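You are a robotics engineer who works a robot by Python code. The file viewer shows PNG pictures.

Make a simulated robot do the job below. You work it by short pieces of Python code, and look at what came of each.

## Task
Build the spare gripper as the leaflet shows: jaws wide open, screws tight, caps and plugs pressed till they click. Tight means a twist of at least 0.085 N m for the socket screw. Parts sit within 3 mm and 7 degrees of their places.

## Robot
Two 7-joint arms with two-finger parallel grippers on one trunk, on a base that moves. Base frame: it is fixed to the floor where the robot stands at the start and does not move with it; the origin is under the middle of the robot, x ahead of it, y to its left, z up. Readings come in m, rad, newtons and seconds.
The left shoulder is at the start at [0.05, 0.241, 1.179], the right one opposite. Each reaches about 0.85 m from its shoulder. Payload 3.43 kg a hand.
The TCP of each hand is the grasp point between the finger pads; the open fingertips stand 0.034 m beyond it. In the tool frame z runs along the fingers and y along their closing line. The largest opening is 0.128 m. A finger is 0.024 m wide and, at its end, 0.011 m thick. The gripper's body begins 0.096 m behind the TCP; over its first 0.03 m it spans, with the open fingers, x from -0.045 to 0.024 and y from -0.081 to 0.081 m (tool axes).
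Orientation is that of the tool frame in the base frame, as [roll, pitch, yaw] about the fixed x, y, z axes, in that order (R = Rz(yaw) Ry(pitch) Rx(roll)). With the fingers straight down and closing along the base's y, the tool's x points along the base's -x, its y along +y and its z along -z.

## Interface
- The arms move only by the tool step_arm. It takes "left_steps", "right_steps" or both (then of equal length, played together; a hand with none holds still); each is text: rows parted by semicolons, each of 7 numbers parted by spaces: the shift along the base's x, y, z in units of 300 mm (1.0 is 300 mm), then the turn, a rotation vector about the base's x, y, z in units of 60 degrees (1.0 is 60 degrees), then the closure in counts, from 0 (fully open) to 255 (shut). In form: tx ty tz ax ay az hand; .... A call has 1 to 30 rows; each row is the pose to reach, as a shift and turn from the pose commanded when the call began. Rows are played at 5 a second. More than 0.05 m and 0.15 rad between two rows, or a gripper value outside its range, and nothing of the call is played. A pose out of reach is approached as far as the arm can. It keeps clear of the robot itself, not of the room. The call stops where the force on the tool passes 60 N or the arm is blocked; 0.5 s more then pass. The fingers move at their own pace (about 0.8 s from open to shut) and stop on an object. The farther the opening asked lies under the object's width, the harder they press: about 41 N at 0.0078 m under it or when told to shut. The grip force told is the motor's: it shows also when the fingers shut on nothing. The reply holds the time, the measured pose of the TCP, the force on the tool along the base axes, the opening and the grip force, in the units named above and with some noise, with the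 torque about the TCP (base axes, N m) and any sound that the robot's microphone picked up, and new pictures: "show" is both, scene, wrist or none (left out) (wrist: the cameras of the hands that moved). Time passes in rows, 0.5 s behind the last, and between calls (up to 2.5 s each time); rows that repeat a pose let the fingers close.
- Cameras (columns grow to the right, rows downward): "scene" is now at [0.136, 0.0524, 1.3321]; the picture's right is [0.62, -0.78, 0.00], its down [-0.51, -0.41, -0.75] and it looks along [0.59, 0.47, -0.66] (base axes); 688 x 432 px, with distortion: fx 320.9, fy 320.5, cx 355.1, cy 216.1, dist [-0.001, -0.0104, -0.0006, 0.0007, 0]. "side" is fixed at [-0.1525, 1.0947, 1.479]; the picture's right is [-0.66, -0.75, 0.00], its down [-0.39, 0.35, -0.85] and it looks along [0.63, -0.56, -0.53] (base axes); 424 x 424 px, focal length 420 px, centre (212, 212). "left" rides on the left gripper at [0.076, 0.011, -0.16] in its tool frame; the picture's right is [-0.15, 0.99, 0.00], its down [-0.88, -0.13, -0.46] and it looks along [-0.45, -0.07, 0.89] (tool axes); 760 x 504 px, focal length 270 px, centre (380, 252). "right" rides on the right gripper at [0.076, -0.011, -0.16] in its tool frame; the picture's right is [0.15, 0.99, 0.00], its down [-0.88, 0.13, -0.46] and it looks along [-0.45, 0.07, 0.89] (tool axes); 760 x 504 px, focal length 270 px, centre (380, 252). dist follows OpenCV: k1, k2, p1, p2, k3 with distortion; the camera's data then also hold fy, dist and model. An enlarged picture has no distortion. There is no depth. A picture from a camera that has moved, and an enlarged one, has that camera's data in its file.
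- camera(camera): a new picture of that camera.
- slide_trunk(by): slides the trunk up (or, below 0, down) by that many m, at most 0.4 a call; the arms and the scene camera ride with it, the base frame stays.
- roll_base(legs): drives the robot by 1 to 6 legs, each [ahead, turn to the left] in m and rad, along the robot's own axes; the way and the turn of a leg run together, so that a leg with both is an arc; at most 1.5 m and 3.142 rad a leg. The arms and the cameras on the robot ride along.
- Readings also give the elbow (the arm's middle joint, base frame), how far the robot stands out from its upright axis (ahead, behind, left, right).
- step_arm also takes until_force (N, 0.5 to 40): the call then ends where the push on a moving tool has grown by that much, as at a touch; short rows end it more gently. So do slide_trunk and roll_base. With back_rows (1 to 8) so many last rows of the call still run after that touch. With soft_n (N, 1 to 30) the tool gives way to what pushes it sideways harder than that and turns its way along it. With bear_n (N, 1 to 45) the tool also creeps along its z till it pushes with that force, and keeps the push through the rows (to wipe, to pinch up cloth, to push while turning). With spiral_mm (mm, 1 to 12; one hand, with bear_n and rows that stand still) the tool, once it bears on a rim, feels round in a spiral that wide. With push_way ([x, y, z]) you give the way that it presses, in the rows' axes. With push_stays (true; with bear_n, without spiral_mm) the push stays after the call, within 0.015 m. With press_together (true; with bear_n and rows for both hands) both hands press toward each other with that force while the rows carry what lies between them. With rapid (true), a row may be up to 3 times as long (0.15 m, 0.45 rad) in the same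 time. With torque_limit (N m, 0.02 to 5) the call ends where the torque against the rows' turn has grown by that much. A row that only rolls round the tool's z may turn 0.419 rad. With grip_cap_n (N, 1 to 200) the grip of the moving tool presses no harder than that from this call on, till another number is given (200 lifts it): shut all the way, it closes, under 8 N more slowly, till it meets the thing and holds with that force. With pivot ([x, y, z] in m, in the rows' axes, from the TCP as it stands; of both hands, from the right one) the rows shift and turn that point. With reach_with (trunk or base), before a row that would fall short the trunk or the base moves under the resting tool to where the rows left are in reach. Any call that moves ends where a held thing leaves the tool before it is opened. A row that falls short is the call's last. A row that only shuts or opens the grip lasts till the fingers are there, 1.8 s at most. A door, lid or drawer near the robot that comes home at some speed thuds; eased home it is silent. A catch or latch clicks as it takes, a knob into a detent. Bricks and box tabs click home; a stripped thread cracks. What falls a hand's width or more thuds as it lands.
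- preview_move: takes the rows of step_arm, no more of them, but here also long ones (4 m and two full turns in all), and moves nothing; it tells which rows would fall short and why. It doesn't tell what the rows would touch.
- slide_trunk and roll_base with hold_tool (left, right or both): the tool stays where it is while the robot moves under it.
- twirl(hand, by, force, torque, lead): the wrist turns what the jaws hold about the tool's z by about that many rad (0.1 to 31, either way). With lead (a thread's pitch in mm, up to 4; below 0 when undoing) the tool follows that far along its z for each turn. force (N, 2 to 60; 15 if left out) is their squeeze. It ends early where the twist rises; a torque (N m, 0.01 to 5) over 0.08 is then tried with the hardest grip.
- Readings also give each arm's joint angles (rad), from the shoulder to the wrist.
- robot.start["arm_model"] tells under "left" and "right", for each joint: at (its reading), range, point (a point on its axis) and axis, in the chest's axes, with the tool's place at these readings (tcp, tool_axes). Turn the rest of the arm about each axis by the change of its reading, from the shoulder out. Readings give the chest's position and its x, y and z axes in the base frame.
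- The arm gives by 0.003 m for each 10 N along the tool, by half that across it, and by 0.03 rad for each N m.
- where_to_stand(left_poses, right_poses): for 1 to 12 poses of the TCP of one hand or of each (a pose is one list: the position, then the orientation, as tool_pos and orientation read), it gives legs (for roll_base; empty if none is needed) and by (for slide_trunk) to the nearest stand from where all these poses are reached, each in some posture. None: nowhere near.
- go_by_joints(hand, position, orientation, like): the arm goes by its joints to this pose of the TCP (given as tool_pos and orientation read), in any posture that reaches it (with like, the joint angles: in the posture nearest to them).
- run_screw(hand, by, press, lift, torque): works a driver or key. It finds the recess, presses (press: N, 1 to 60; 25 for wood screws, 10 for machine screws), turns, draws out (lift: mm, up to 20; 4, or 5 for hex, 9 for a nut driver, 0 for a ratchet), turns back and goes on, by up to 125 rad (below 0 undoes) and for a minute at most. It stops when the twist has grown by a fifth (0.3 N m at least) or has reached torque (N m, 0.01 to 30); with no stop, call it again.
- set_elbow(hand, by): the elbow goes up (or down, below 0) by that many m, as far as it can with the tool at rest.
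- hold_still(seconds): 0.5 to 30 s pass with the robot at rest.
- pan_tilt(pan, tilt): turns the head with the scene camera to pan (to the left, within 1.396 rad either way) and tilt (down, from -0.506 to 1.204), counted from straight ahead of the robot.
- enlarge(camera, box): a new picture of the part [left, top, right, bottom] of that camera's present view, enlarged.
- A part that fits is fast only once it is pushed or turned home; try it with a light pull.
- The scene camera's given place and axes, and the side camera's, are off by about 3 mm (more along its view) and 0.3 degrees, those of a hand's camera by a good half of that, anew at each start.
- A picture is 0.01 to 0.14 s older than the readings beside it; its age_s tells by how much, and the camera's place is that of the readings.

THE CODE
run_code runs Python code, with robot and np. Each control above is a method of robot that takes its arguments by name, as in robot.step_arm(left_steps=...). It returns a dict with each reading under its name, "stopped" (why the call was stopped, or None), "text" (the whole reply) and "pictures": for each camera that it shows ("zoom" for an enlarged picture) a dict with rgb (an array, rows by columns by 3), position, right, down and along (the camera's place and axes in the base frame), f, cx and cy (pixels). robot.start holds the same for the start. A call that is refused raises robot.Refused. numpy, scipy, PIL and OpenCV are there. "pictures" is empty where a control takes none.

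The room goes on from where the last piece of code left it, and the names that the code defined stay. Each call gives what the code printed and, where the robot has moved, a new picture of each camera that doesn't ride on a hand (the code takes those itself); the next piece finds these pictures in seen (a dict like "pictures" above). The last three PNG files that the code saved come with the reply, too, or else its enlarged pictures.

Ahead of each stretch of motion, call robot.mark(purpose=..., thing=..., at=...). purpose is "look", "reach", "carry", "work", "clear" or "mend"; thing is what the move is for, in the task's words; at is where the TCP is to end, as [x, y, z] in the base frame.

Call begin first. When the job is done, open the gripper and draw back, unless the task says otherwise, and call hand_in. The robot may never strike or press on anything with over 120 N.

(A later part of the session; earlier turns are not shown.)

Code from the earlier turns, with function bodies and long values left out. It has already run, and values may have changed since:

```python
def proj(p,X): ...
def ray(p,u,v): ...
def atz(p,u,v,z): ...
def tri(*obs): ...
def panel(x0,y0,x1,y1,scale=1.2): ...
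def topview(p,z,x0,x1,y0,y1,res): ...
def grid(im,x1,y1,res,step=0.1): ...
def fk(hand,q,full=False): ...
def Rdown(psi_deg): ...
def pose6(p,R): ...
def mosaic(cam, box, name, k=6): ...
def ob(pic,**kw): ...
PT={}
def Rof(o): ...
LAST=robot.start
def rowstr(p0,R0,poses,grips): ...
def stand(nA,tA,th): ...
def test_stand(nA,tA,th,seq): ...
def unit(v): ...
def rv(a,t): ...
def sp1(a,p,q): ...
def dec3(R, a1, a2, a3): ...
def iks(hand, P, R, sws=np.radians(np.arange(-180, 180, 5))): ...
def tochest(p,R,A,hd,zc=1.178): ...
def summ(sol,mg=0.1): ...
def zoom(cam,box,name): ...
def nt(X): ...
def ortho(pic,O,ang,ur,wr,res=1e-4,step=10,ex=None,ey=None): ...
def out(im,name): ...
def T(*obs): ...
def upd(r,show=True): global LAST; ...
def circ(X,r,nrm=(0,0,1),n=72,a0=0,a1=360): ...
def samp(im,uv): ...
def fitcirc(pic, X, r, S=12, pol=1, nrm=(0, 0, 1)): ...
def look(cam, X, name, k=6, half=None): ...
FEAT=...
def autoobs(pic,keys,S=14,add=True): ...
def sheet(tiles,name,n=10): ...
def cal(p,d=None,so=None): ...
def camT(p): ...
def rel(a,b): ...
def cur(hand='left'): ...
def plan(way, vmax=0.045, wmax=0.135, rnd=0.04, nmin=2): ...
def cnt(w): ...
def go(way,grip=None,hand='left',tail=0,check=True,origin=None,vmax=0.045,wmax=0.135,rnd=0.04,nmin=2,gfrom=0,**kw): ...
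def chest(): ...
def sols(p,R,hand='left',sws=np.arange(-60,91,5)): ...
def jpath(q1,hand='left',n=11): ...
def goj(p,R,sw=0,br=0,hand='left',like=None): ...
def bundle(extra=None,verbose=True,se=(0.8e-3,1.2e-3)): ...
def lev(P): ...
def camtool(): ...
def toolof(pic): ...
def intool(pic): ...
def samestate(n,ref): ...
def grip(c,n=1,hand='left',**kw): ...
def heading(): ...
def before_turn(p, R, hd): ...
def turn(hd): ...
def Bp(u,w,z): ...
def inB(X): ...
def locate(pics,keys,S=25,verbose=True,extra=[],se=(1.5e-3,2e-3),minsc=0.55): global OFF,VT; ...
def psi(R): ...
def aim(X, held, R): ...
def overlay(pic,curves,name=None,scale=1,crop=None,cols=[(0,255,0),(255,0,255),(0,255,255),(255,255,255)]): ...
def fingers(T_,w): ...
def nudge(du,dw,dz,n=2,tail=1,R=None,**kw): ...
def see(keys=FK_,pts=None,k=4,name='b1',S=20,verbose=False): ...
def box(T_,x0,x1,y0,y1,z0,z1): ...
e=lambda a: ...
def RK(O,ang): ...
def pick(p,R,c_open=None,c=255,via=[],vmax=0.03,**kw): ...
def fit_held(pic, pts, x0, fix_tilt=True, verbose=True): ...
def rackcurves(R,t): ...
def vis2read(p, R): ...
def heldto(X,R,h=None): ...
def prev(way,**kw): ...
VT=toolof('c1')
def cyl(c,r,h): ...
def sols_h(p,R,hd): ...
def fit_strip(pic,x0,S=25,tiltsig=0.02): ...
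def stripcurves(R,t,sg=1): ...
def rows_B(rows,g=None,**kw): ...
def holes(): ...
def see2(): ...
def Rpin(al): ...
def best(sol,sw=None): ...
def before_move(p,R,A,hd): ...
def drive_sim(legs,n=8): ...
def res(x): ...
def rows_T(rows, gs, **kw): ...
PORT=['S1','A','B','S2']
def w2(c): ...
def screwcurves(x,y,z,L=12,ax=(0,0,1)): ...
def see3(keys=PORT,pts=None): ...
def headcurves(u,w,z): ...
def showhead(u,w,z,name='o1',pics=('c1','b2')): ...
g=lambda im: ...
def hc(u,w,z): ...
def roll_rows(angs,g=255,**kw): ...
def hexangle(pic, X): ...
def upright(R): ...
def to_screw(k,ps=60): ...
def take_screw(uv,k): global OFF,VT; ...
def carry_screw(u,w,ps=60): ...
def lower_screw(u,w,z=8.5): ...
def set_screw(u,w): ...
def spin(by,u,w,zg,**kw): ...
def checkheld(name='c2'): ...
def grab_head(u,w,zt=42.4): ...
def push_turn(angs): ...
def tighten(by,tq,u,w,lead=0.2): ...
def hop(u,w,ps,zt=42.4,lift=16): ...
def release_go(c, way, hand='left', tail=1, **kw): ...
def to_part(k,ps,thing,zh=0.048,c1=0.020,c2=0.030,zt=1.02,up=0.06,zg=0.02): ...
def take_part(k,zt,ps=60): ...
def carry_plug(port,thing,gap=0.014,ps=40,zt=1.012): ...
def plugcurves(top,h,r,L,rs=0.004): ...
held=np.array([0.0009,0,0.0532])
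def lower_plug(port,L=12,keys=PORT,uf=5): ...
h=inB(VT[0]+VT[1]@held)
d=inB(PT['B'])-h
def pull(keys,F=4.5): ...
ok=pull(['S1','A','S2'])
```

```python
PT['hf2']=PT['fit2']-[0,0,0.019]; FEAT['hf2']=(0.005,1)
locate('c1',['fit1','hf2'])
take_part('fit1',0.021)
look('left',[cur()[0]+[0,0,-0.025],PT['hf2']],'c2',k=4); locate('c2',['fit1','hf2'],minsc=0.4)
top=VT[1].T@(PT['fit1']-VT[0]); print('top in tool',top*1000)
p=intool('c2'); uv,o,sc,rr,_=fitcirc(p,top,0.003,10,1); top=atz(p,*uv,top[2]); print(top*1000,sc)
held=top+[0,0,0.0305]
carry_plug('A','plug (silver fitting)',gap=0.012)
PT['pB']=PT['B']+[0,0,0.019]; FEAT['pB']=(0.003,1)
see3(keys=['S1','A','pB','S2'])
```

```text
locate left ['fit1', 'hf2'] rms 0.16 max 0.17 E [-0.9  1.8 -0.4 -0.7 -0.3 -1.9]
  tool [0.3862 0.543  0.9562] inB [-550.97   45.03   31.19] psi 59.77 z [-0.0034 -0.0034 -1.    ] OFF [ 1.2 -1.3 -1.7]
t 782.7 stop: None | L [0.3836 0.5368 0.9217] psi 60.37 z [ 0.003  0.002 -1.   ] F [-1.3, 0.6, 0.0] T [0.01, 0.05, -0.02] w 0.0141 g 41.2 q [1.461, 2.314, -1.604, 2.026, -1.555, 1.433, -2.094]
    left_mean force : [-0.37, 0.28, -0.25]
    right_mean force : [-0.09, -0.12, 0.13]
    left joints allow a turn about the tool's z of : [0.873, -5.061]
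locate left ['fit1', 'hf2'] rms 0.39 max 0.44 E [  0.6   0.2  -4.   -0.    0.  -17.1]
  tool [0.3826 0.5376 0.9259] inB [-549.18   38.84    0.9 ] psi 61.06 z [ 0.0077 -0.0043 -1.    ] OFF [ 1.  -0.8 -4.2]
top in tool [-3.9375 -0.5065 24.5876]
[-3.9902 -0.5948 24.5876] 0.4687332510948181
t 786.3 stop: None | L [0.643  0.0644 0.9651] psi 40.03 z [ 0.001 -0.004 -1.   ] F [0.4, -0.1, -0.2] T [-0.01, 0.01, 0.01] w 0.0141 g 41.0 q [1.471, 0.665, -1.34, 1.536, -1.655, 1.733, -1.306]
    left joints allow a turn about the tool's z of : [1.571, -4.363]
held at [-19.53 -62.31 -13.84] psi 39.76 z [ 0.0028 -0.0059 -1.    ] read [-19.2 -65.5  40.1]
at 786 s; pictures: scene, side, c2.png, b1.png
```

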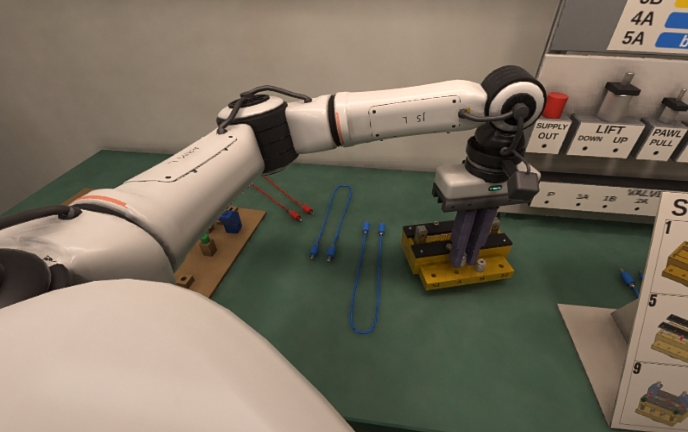

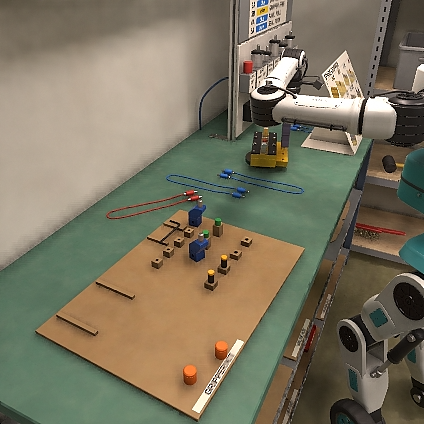

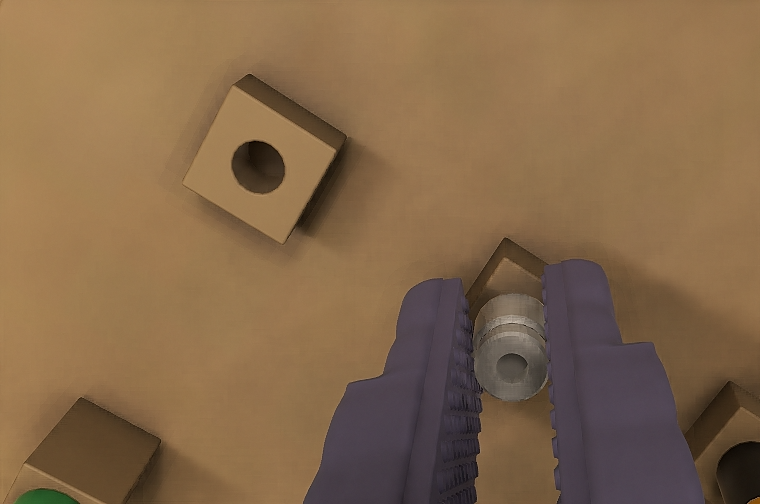

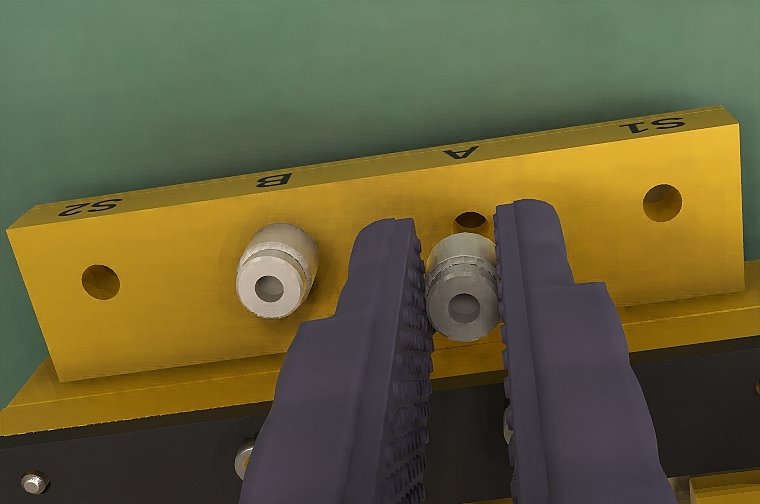

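```python
def showplug(port,top,h,r,L=11.5):
    X=VT[0]+VT[1]@held
    look('scene',X,'b2'); look('side',X,'b3')
    for n in ('b2','b3'):
        try: locate(n,[k for k in PORT if k not in FILLED],S=8,verbose=False)
        except Exception as ex: print(ex)
    cs=plugcurves(top,h,r,L/1000)+[circ(PT[port],0.0042,a1=359.9)]
    out(np.hstack([overlay('b1',cs,scale=4,crop=(X+[0,0,0.008],60,85)),overlay('b2',cs,scale=4,crop=(X+[0,0,0.008],60,85)),overlay('b3',cs,scale=8,crop=(X,30,43))[:680]]),'o1')
FILLED=['B']
p=intool('b1'); 
for zt in (0.0225,):
    t0=atz(p,464,308,zt); uv,o,sc,rr,_=fitcirc(p,t0,0.003,4,1); top=atz(p,*uv,zt); print(top*1000,sc,rr)
held=top+[0,0,0.0305]; print(inB(VT[0]+VT[1]@held))
showplug('A',top[2],0.019,0.008)
```

```text
[-3.2494 -0.4082 22.5   ] 0.6126444935798645 0.0029986888133321375
[-19.721  -63.0417 -11.7508]
at 786 s; pictures: b2.png, b3.png, o1.png
```

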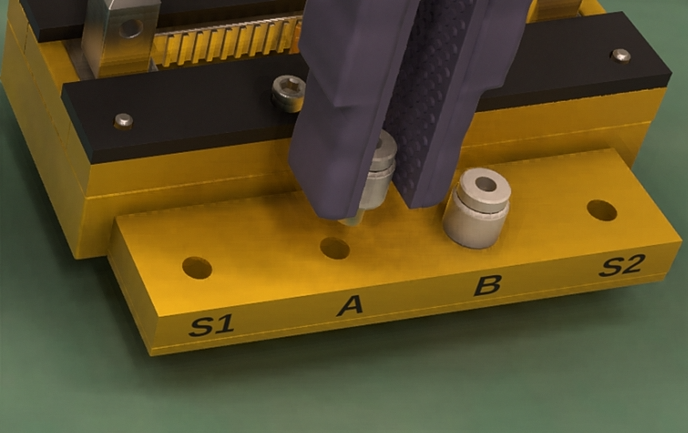

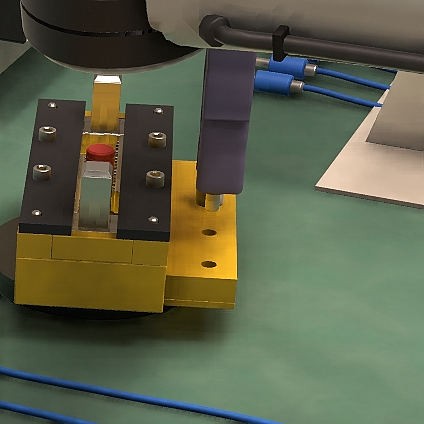

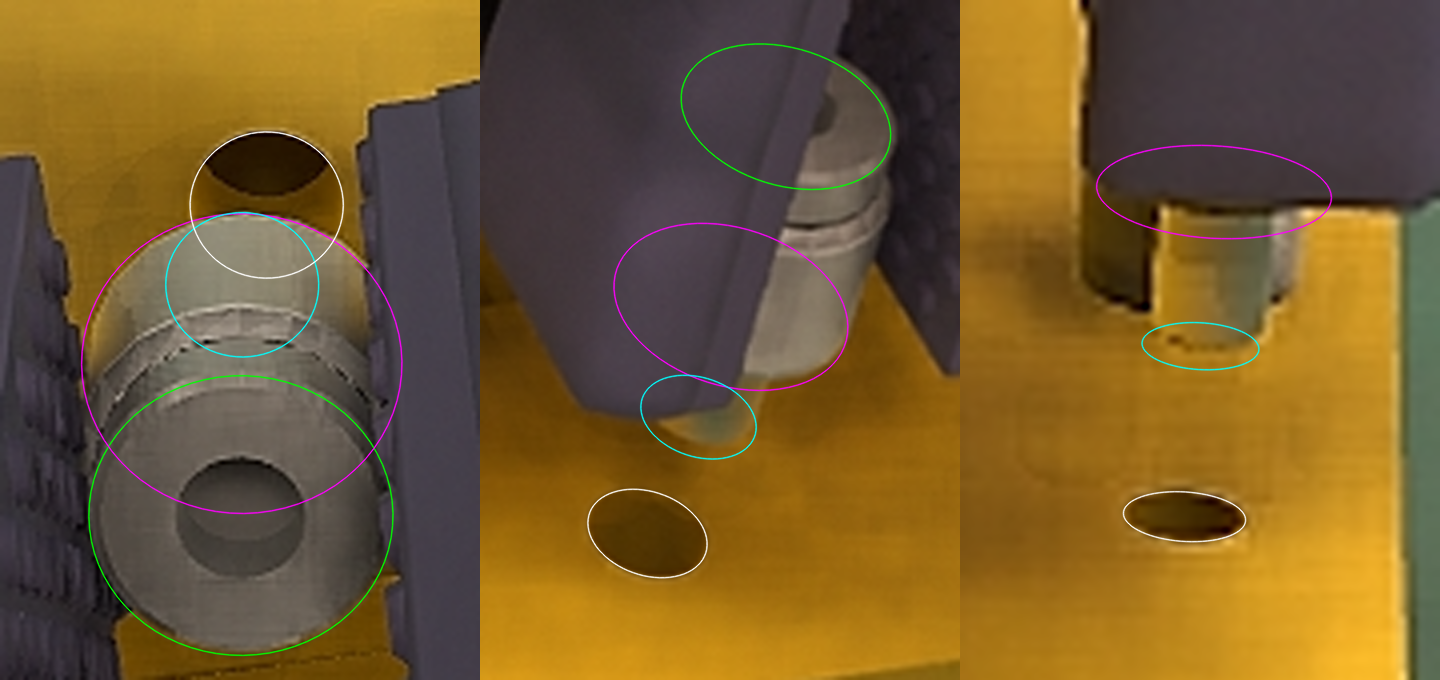

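```python
held=np.array([-0.0026,-0.0003,0.0517])
def insert_plug(port,keys,thing):
    h=inB(VT[0]+VT[1]@held); d=inB(PT[port])+[0,0,3]-h
    rows_B([d*0.6,d,d]); see3(keys=keys)
    h=inB(VT[0]+VT[1]@held); d=inB(PT[port])-h; print('left over',d)
    rows_B([(d[0],d[1],z) for z in np.r_[-0.5,d[2]+0.8,np.linspace(d[2]-1.5,d[2]-12,4)]],until_force=5); see3(keys=keys)
    h=inB(VT[0]+VT[1]@held); d=inB(PT[port])-h
    return d
KA=['S1','pB','S2']
d=insert_plug('A',KA,'plug (silver fitting)'); print(d)
```

```text
t 787.3 stop: None | L [0.6414 0.0652 0.9529] psi 40.03 z [ 0.001 -0.004 -1.   ] F [0.3, 0.4, 0.2] T [-0.02, 0.03, -0.02] w 0.0141 g 41.3 q [1.452, 0.672, -1.347, 1.543, -1.667, 1.714, -1.307]
    left joints allow a turn about the tool's z of : [1.571, -4.363]
held at [-21.23 -63.33 -21.56] psi 39.79 z [ 0.0019 -0.007  -1.    ] read [-20.8 -66.2  27.9]
left over [ 0.2331  0.3331 -2.4401]
t 788.8 stop: None | L [0.6426 0.0649 0.9395] psi 39.91 z [-0.004 -0.008 -1.   ] F [-2.4, -0.4, 3.0] T [-0.03, 0.06, 0.0] w 0.0141 g 40.5 q [1.429, 0.67, -1.356, 1.534, -1.681, 1.689, -1.316]
    left joints allow a turn about the tool's z of : [1.571, -4.363]
held at [-20.21 -62.79 -34.72] psi 39.74 z [ 0.0008 -0.0088 -1.    ] read [-19.8 -65.5  14.5]
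[-0.7881 -0.2122 10.723 ]
at 789 s; pictures: scene, side, b1.png
```

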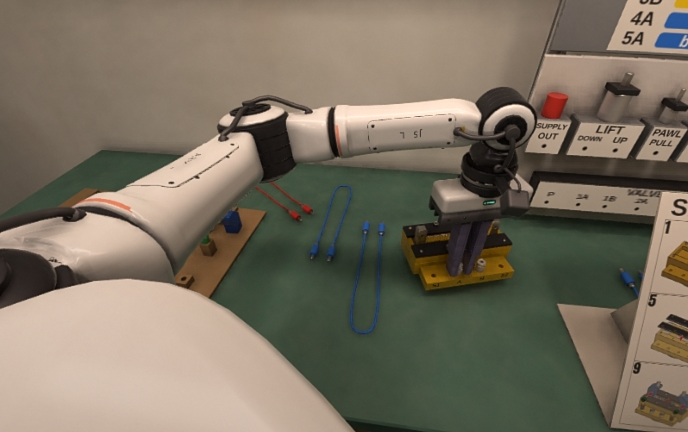

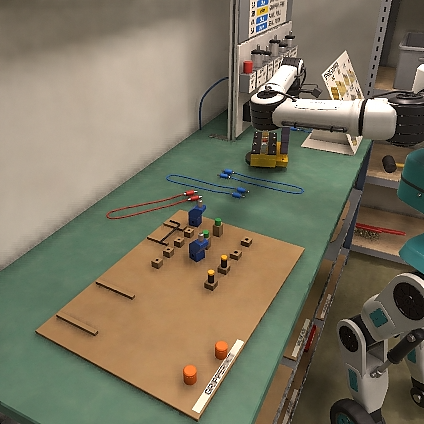

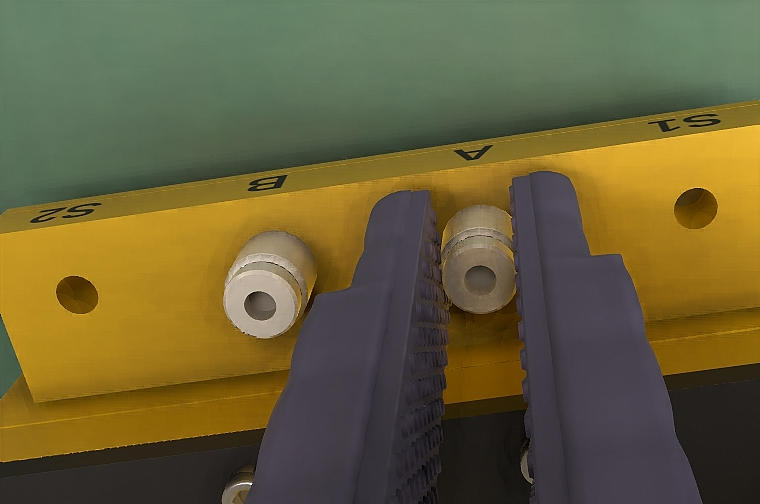

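```python
def press(thing,keys,uf=23,zs=(4,8,12,16)):
    robot.mark(purpose='work',thing=thing,at=[float(v) for v in cur()[0]-[0,0,0.0015]])
    r=rows_B([(0,0,-z) for z in zs],until_force=uf); see3(keys=keys); return 'snap' in str(r.get('heard','')) or 'click' in str(r.get('heard',''))
sn=press('plug (silver fitting)',KA)
if sn and pull(KA):
    FILLED.append('A'); PT['pA']=PT['A']+[0,0,0.019]; FEAT['pA']=(0.003,1)
    PT['sens2'][2]=0.9085; PT['sens1'][2]=0.9085
    to_part('sens2',60,'plug (sensor)',zh=0.048,c1=0.024,c2=0.028,up=0.07,zt=1.025)
    look('scene',PT['B'],'b2')
```

```text
t 790.0 stop: None | L [0.6432 0.0653 0.9373] psi 40.03 z [ 0.004 -0.006 -1.   ] F [-3.9, 0.6, 24.3] T [0.15, 0.13, 0.07] w 0.0142 g 41.2 q [1.421, 0.674, -1.358, 1.541, -1.693, 1.677, -1.312]
    left joints allow a turn about the tool's z of : [1.571, -4.363]
    heard : snap
held at [-20.64 -62.94 -37.79] psi 39.82 z [ 0.0091 -0.0034 -1.    ] read [-19.8 -64.8  12.3]
t 790.9 stop: None | L [0.6434 0.0653 0.9373] psi 39.80 z [-0.002 -0.007 -1.   ] F [-0.7, -3.4, -6.5] T [-0.09, -0.09, -0.03] w 0.0139 g 40.9 q [1.424, 0.675, -1.358, 1.545, -1.686, 1.682, -1.311]
    left joints allow a turn about the tool's z of : [1.571, -4.363]
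held at [-20.76 -63.   -37.97] psi 39.71 z [ 0.0041 -0.0073 -1.    ] read [-19.6 -64.6  12.3]
asked 17.3 rise -0.16 Fz -6.5 None
t 796.0 stop: None | L [0.365  0.5934 0.9592] psi 59.91 z [ 0.001 -0.002 -1.   ] F [-0.5, -0.3, -0.4] T [-0.02, 0.0, 0.01] w 0.0281 g 0.0 q [1.415, 2.358, -1.478, 1.848, -1.468, 1.522, -2.321]
    left joints allow a turn about the tool's z of : [0.698, -5.411]
at 796 s; pictures: scene, side, b1.png, c1.png, b2.png
```

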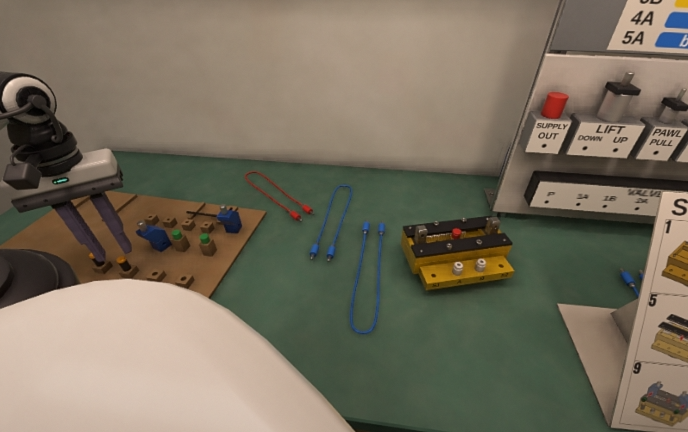

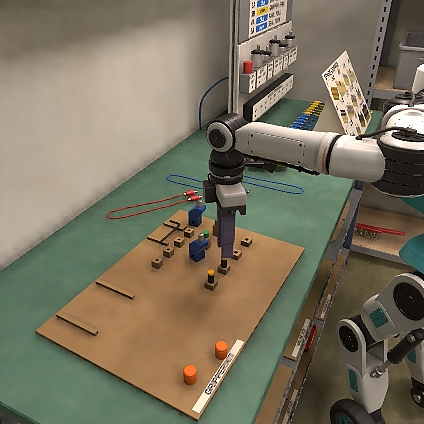

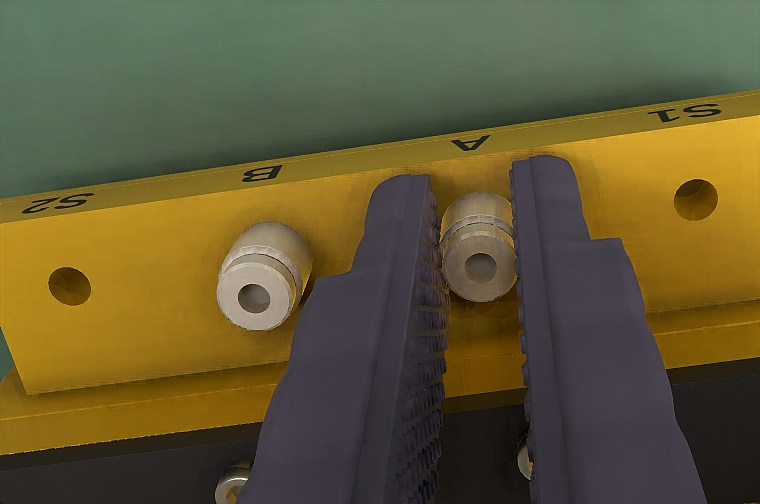

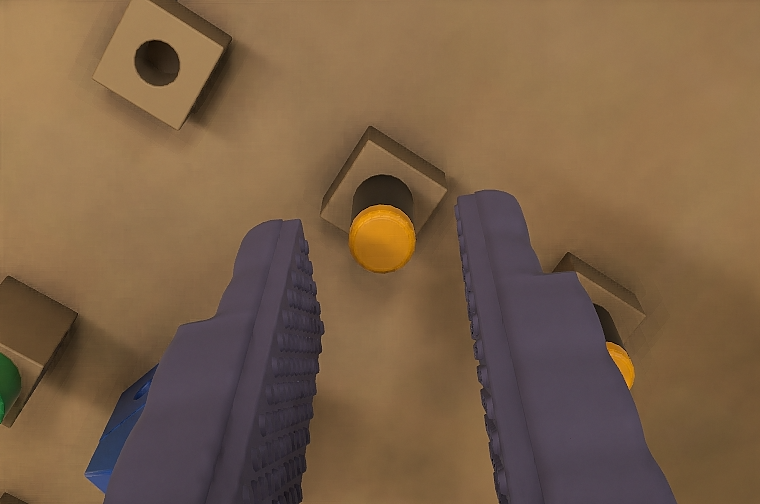

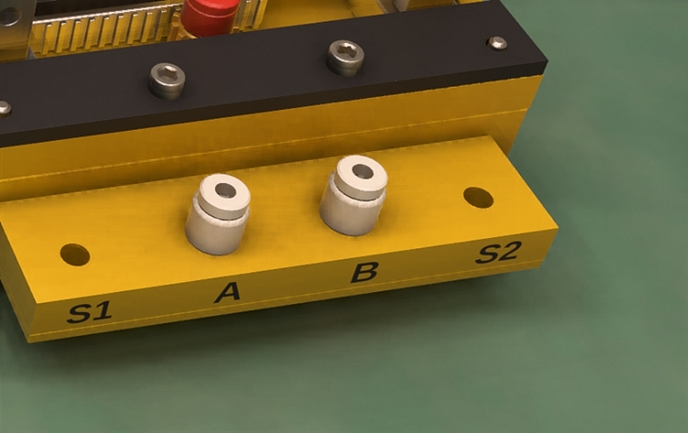

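```python
PT['hf1']=PT['fit1']-[0,0,0.019]; FEAT['hf1']=(0.005,1)
def sens_top(pic,X,S=20):
    uv,o,sc,rr,_=fitcirc(pic,X-np.array([0,0,0.0008]),0.007,S,0); return uv,sc,rr
uv,sc,rr=sens_top('c1',PT['sens2']); print(uv,sc,rr)
locate('c1',['hf1'],extra=[('c1',PT['sens2']-[0,0,0.0008],uv,'s')])
take_part('sens2',0.017)
look('left',[cur()[0]+[0,0,-0.025],PT['hf1']],'c2',k=4)
p=intool('c2'); t0=np.array([0,0,0.0178]); uv,o,sc,rr,_=fitcirc(p,t0,0.007,22,0); top=atz(p,*uv,0.0178); print(top*1000,sc,rr)
im=overlay(p,[circ(top,0.007,a1=359.9),circ(top+[0,0,0.0252],0.007,a1=359.9)],scale=4,crop=(np.array([0,0,0.03]),80,85)); out(im,'o2')
held=np.array([top[0],top[1],0.017+0.026+0.0115])
carry_plug('S2','plug (sensor)',gap=0.012,zt=1.025)
KS2=['S1','pA','pB','S2']; see3(keys=KS2)
showplug('S2',0.017,0.026,0.007)
```

```text
[381.9713 238.5028] 0.8106744289398193 0.00725383534139955
locate left ['s', 'hf1'] rms 0.29 max 0.35 E [-0.2  2.6 -0.  -0.3 -0.1  3.6]
  tool [0.3643 0.595  0.9613] inB [-604.86   61.7    36.26] psi 59.61 z [-0.0018 -0.0029 -1.    ] OFF [ 0.7 -1.6 -2.1]
t 797.8 stop: None | L [0.3682 0.5946 0.9222] psi 60.54 z [ 0.003  0.01  -1.   ] F [-0.7, 0.5, 0.4] T [0.01, 0.08, 0.01] w 0.0126 g 41.6 q [1.428, 2.335, -1.583, 1.848, -1.518, 1.429, -2.293]
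    left_mean force : [-0.53, 0.17, 0.15]
    right_mean force : [0.19, 0.31, 0.03]
    left joints allow a turn about the tool's z of : [0.698, -5.236]
[ 0.4409 -0.535  17.8   ] 0.6796830296516418 0.006779999174688893
t 802.3 stop: None | L [0.7013 0.0022 0.9651] psi 39.80 z [-0.002 -0.002 -1.   ] F [0.0, 0.4, -0.7] T [0.04, 0.03, -0.03] w 0.0126 g 40.5 q [1.545, 0.377, -1.417, 1.07, -1.662, 1.686, -1.478]
    left joints allow a turn about the tool's z of : [1.396, -4.538]
held at [ 65.45 -61.29 -13.08] psi 39.60 z [-0.0021 -0.004  -1.    ] read [ 65.9 -60.8  40.1]
at 802 s; pictures: scene, side, b2.png, b3.png, o1.png
```

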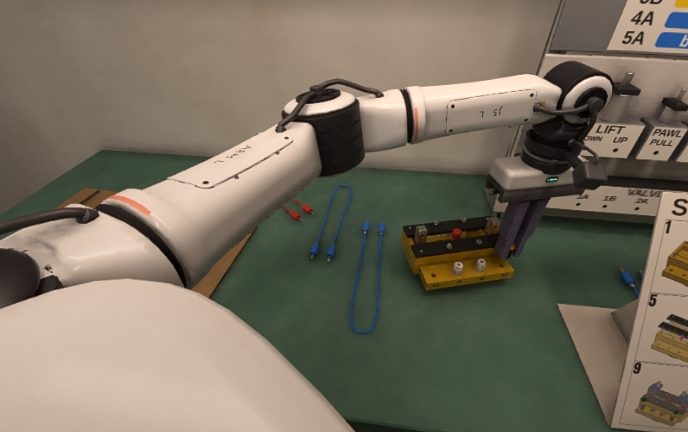

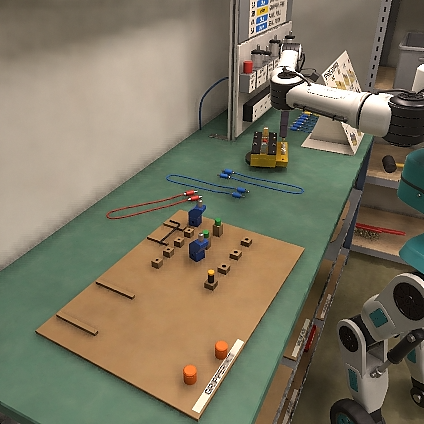

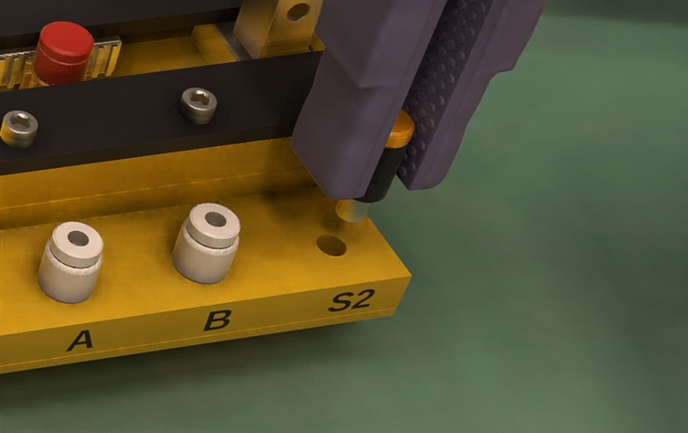

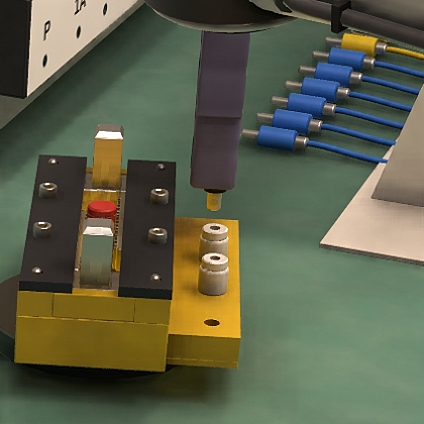

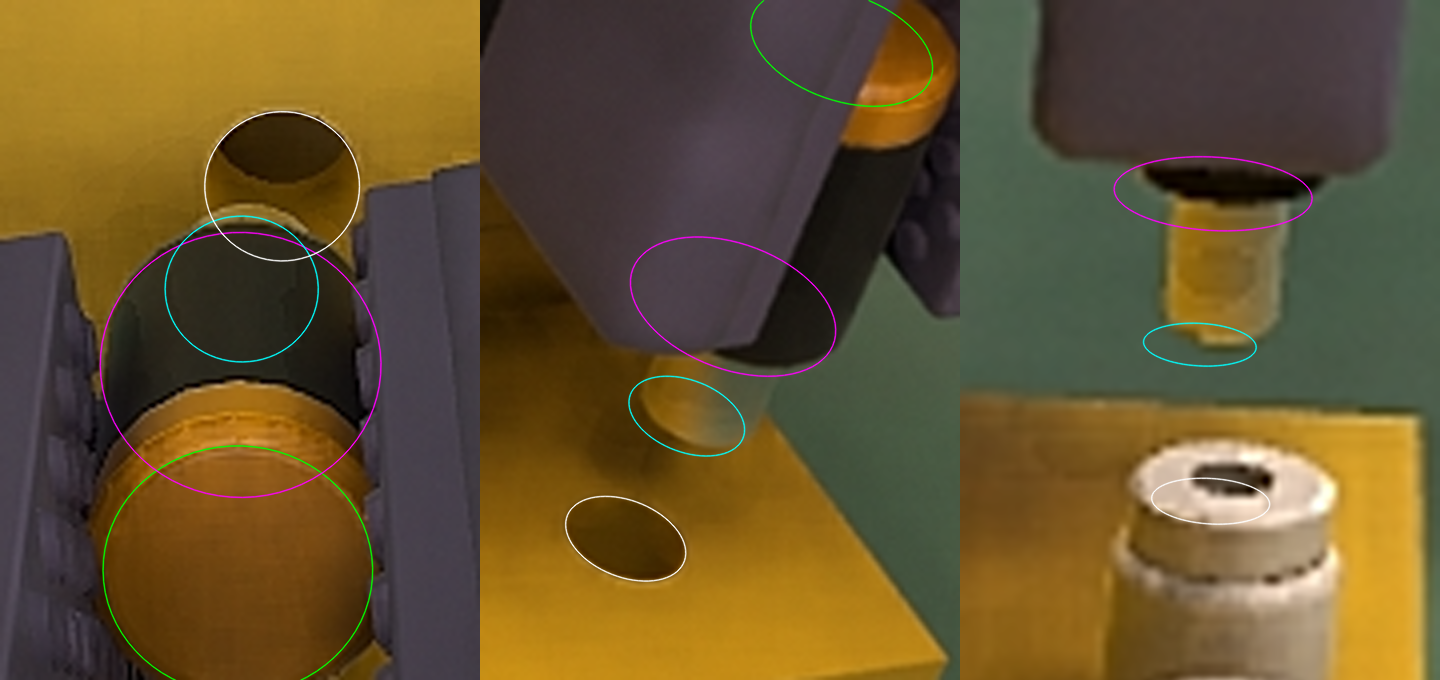

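```python
held=np.array([0.0016,-0.0003,0.0533])
KS2=['S1','pA','pB']
print(inB(VT[0]+VT[1]@held)); locate('b1',KS2,S=20,verbose=False); print(inB(VT[0]+VT[1]@held))
d=insert_plug('S2',KS2,'plug (sensor)'); print(d)
```

```text
[ 65.2083 -62.4462 -11.8747]
[ 65.2083 -62.4462 -11.8747]
t 803.1 stop: None | L [0.6991 0.0037 0.9548] psi 39.80 z [-0.003 -0.004 -1.   ] F [0.6, 0.6, -0.3] T [-0.03, 0.03, -0.01] w 0.0126 g 40.7 q [1.527, 0.389, -1.421, 1.094, -1.665, 1.67, -1.466]
    left joints allow a turn about the tool's z of : [1.396, -4.538]
held at [ 62.28 -63.8  -21.1 ] psi 39.56 z [-0.0009 -0.0055 -1.    ] read [ 63.4 -61.5  29.8]
left over [ 0.7212  0.7989 -2.8984]
t 804.8 stop: None | L [0.6995 0.0036 0.9418] psi 39.91 z [-0.001 -0.004 -1.   ] F [1.7, -1.2, 2.7] T [-0.11, -0.07, 0.02] w 0.0126 g 41.3 q [1.504, 0.394, -1.428, 1.1, -1.676, 1.644, -1.468]
    left joints allow a turn about the tool's z of : [1.396, -4.538]
held at [ 62.83 -63.06 -34.76] psi 39.58 z [ 0.0034 -0.0064 -1.    ] read [ 63.7 -61.2  16.8]
[ 0.1741  0.062  10.7596]
at 805 s; pictures: scene, side, b1.png
```

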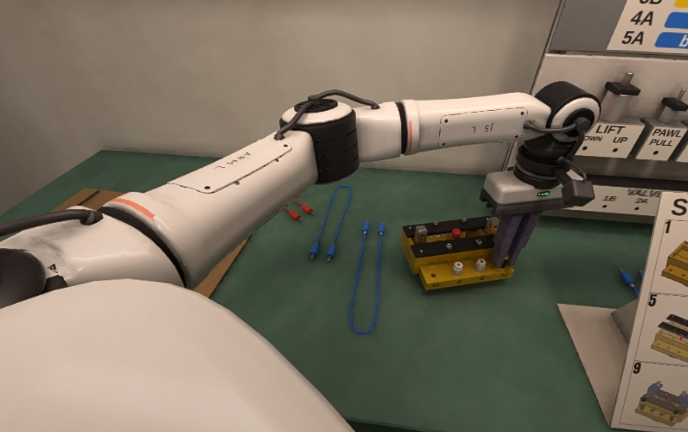

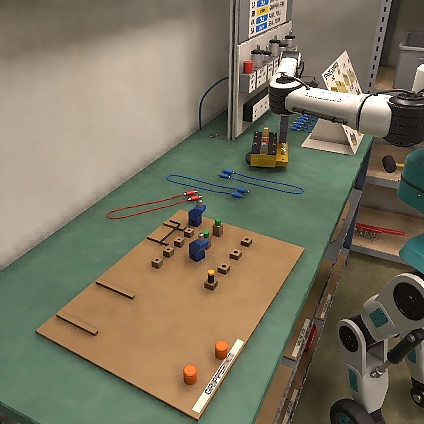

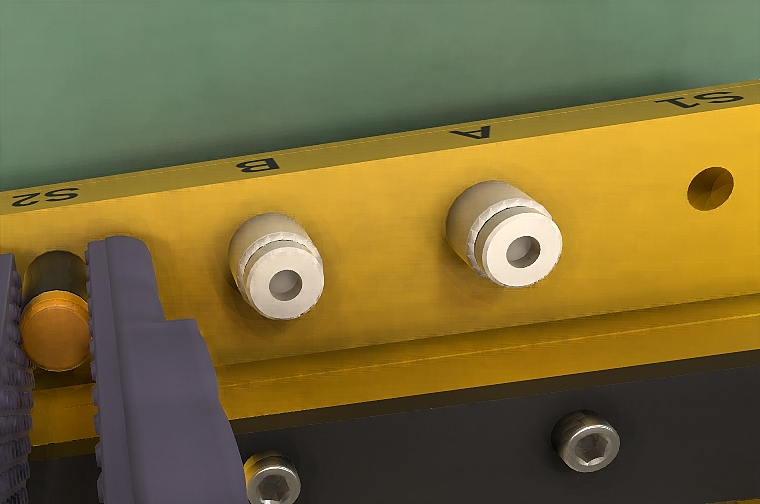

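```python
sn=press('plug (sensor)',KS2,uf=21)
if sn and pull(KS2,F=4):
    FILLED.append('S2')
    to_part('sens1',64,'plug (sensor)',zh=0.048,c1=0.022,c2=0.028,up=0.07,zt=1.025)
    look('scene',PT['B'],'b2')
```

```text
t 806.4 stop: stopped in row 4 (left hand): the force on the tool changed by as much as was asked; the commanded pose now lies on the row's line, as far along as the tool got | L [0.7001 0.0046 0.9401] psi 39.80 z [ 0.007 -0.003 -1.   ] F [0.4, -3.2, 3.0] T [0.07, 0.02, 0.0] w 0.0126 g 41.1 q [1.503, 0.398, -1.429, 1.107, -1.679, 1.637, -1.464]
    left joints allow a turn about the tool's z of : [1.396, -4.538]
    heard : snap
    stopped in row 4 (left hand) : the force on the tool changed by as much as was asked; the commanded pose now lies on the row's line, as far along as the tool got
held at [ 63.3  -62.95 -36.1 ] psi 39.58 z [ 0.0066 -0.0007 -1.    ] read [ 63.3 -60.1  15.1]
t 807.0 stop: None | L [0.7003 0.0045 0.9401] psi 39.74 z [ 0.001 -0.005 -1.   ] F [2.4, -2.8, -4.6] T [-0.05, -0.15, 0.01] w 0.0126 g 41.1 q [1.504, 0.394, -1.429, 1.1, -1.676, 1.642, -1.466]
    left joints allow a turn about the tool's z of : [1.396, -4.538]
held at [ 63.16 -63.09 -36.07] psi 39.59 z [ 0.0015 -0.0047 -1.    ] read [ 63.5 -60.1  15.1]
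asked 4.2 rise 0.03 Fz -4.6 None
t 813.5 stop: None | L [0.3465 0.6485 0.9594] psi 64.15 z [-0.001 -0.002 -1.   ] F [0.6, 0.4, -0.9] T [0.02, -0.03, -0.01] w 0.0286 g 0.1 q [1.513, 2.339, -1.52, 1.644, -1.532, 1.58, -2.435]
    left joints allow a turn about the tool's z of : [0.524, -5.411]
at 814 s; pictures: scene, side, b1.png, c1.png, b2.png
```

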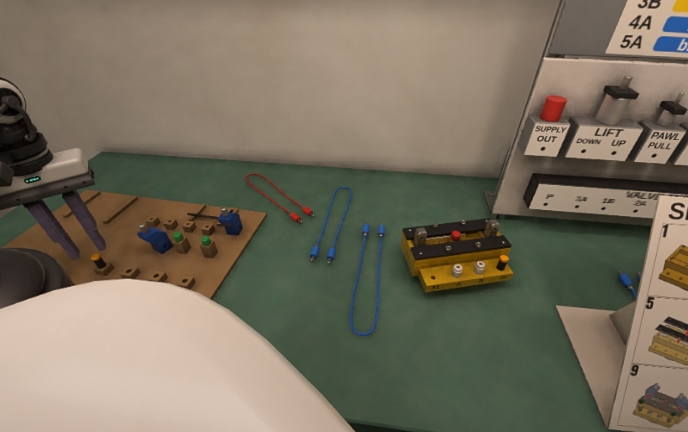

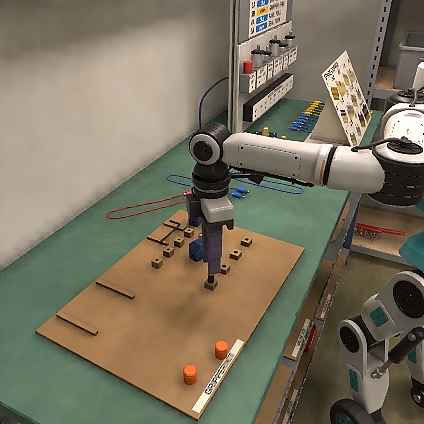

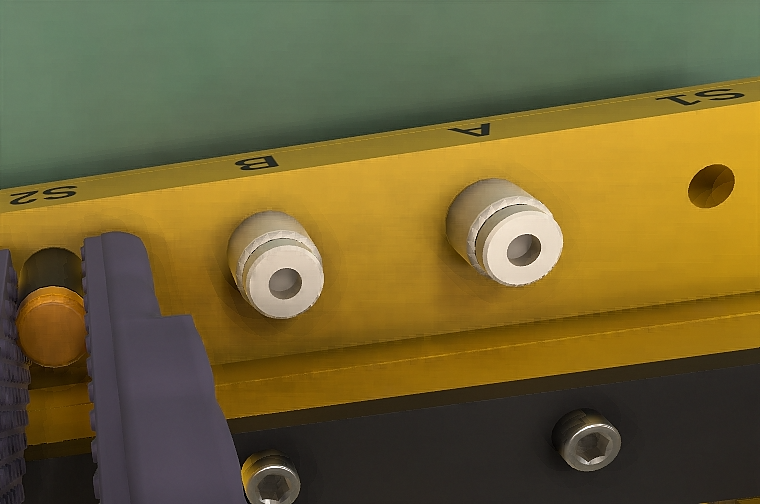

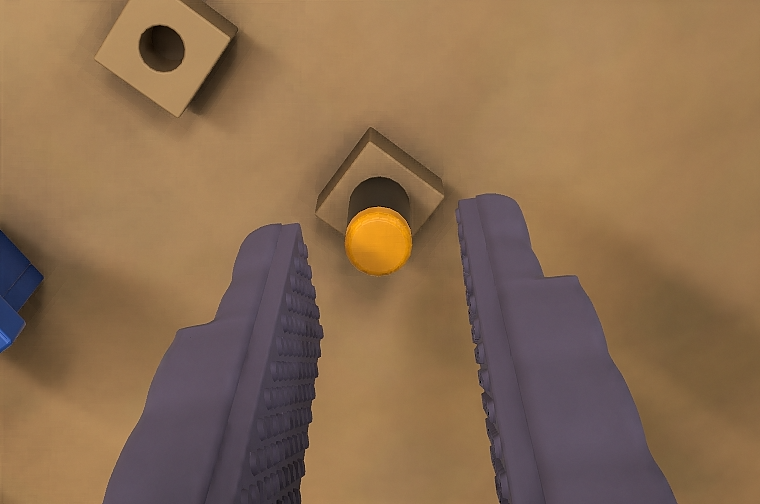

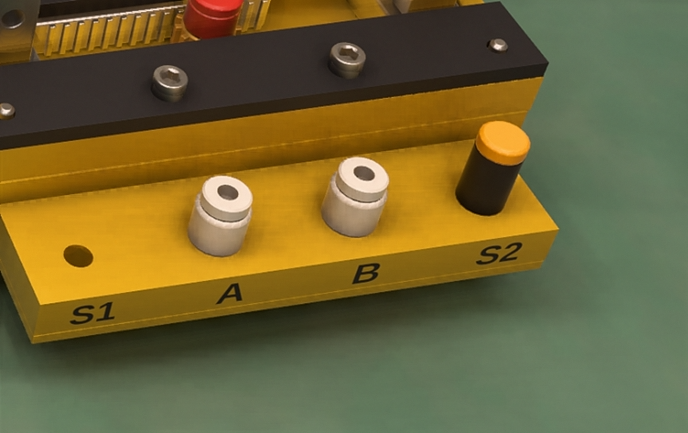

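```python
PT['hs2']=PT['sens2']-[0,0,0.0262]; FEAT['hs2']=(0.005,1)
uv,sc,rr=sens_top('c1',PT['sens1']); print(uv,sc,rr)
locate('c1',['hs2'],extra=[('c1',PT['sens1']-[0,0,0.0008],uv,'s')])
for k in ('blue1','blue2'):
    look('left',PT[k]-[0,0,0.035],k+'L',k=4); samestate(k+'L','c1'); look('scene',PT[k]-[0,0,0.035],k+'H'); look('side',PT[k]-[0,0,0.035],k+'S')
take_part('sens1',0.017,64)
look('left',[cur()[0]+[0,0,-0.025],PT['hs2']],'c2',k=4)
p=intool('c2'); t0=np.array([0,0,0.0172]); uv,o,sc,rr,_=fitcirc(p,t0,0.007,22,0); top=atz(p,*uv,0.0172); print(top*1000,sc,rr)
held=np.array([top[0]+0.0005,top[1],0.0165+0.026+0.0113])
carry_plug('S1','plug (sensor)',gap=0.012,zt=1.025)
for k,(u,w) in dict(sFL=(-28,-31),sFR=(27.95,-31),sBL=(-28,31),sBR=(28,31)).items(): PT[k]=Bp(u,w,12)
KS1=['S1','pA','pB']; see3(keys=KS1)
showplug('S1',0.0165,0.026,0.007,L=11.3)
```

```text
[378.7844 241.4166] 0.8121753931045532 0.007341791021863327
locate left ['s', 'hs2'] rms 0.26 max 0.34 E [ 0.1  1.7 -1.3 -0.  -0.2  3. ]
  tool [0.3455 0.6503 0.961 ] inB [-659.36   82.83   35.97] psi 63.77 z [-0.0056 -0.0011 -1.    ] OFF [ 1.  -1.8 -1.6]
t 815.3 stop: None | L [0.3501 0.6518 0.9221] psi 64.38 z [ 0.007  0.006 -1.   ] F [0.1, 0.3, 0.2] T [-0.05, 0.03, 0.03] w 0.0123 g 40.9 q [1.536, 2.328, -1.632, 1.639, -1.555, 1.477, -2.426]
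    left_mean force : [-0.07, 0.0, 0.06]
    right_mean force : [-0.08, 0.09, -0.26]
    left joints allow a turn about the tool's z of : [0.524, -5.411]
[ 1.3662 -0.4647 17.2   ] 0.6956527233123779 0.006737023653906793
t 819.6 stop: None | L [0.6184 0.0988 0.9653] psi 40.08 z [-0.006 -0.004 -1.   ] F [-0.3, -1.1, -0.1] T [0.01, 0.04, -0.04] w 0.0123 g 40.2 q [1.431, 0.794, -1.302, 1.695, -1.641, 1.749, -1.278]
    left joints allow a turn about the tool's z of : [1.571, -4.189]
held at [-62.1  -64.29 -12.09] psi 39.94 z [-0.0023 -0.009  -1.    ] read [-61.4 -62.3  40.3]
at 820 s; pictures: scene, side, b2.png, b3.png, o1.png
```

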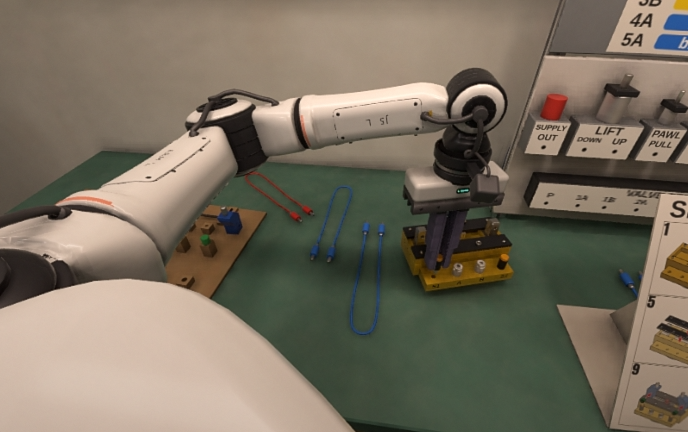

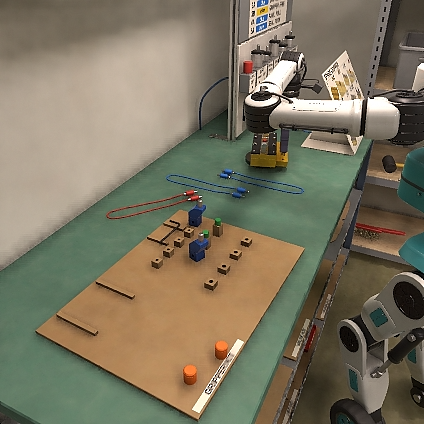

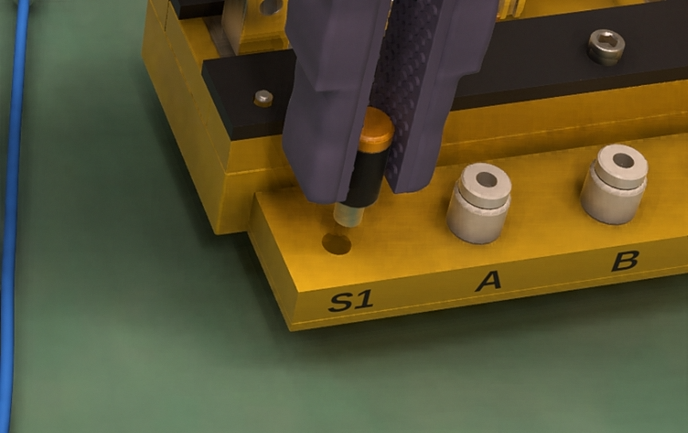

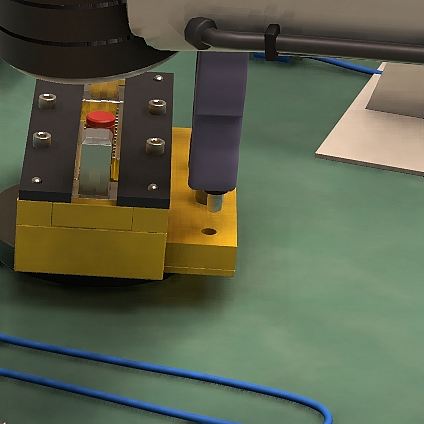

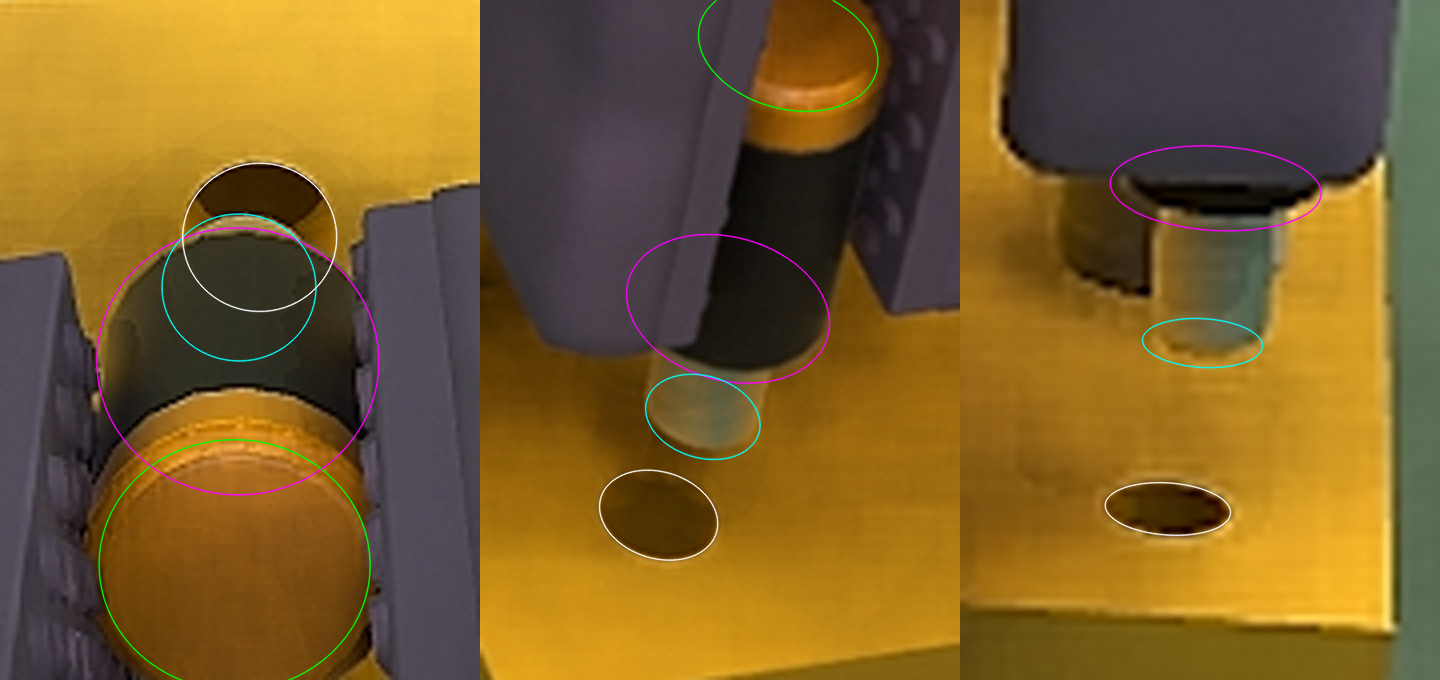

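```python
held=np.array([0.0023,-0.0003,0.0531])
KS1=['pA','pB']; locate('b1',KS1+['S1'],S=20,verbose=False)
d=insert_plug('S1',KS1,'plug (sensor)'); print(d)
if d[2]>9:
    sn=press('plug (sensor)',KS1,uf=21)
    if sn: print(pull(KS1,F=4))
```

```text
t 820.6 stop: None | L [0.6194 0.1002 0.956 ] psi 40.08 z [-0.006 -0.004 -1.   ] F [-0.5, 0.3, -0.8] T [-0.01, 0.0, 0.0] w 0.0123 g 40.9 q [1.415, 0.799, -1.309, 1.695, -1.653, 1.733, -1.283]
    left joints allow a turn about the tool's z of : [1.571, -4.363]
held at [-62.91 -63.29 -20.  ] psi 39.97 z [-0.0016 -0.0081 -1.    ] read [-61.8 -60.6  31. ]
left over [-0.0877  0.2939 -4.0033]
t 822.0 stop: None | L [0.6202 0.099  0.9412] psi 40.08 z [-0.007 -0.003 -1.   ] F [-1.7, 1.8, 3.9] T [0.1, 0.07, -0.02] w 0.0123 g 40.7 q [1.389, 0.798, -1.321, 1.693, -1.674, 1.705, -1.286]
    left joints allow a turn about the tool's z of : [1.571, -4.363]
    heard : snap
held at [-62.42 -63.53 -34.57] psi 39.98 z [-0.0034 -0.0088 -1.    ] read [-60.4 -60.8  16.2]
[-0.5754  0.5335 10.5717]
t 823.4 stop: stopped in row 4 (left hand): the force on the tool changed by as much as was asked; the commanded pose now lies on the row's line, as far along as the tool got | L [0.6199 0.1001 0.94  ] psi 39.91 z [-0.006 -0.    -1.   ] F [-2.8, 1.9, 2.7] T [0.03, -0.03, -0.02] w 0.0123 g 41.2 q [1.388, 0.799, -1.319, 1.693, -1.677, 1.705, -1.288]
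    left joints allow a turn about the tool's z of : [1.571, -4.363]
    stopped in row 4 (left hand) : the force on the tool changed by as much as was asked; the commanded pose now lies on the row's line, as far along as the tool got
held at [-62.95 -63.64 -35.75] psi 39.92 z [-0.0038 -0.0092 -1.    ] read [-61.4 -60.3  15. ]
at 823 s; pictures: scene, side, b1.png
```

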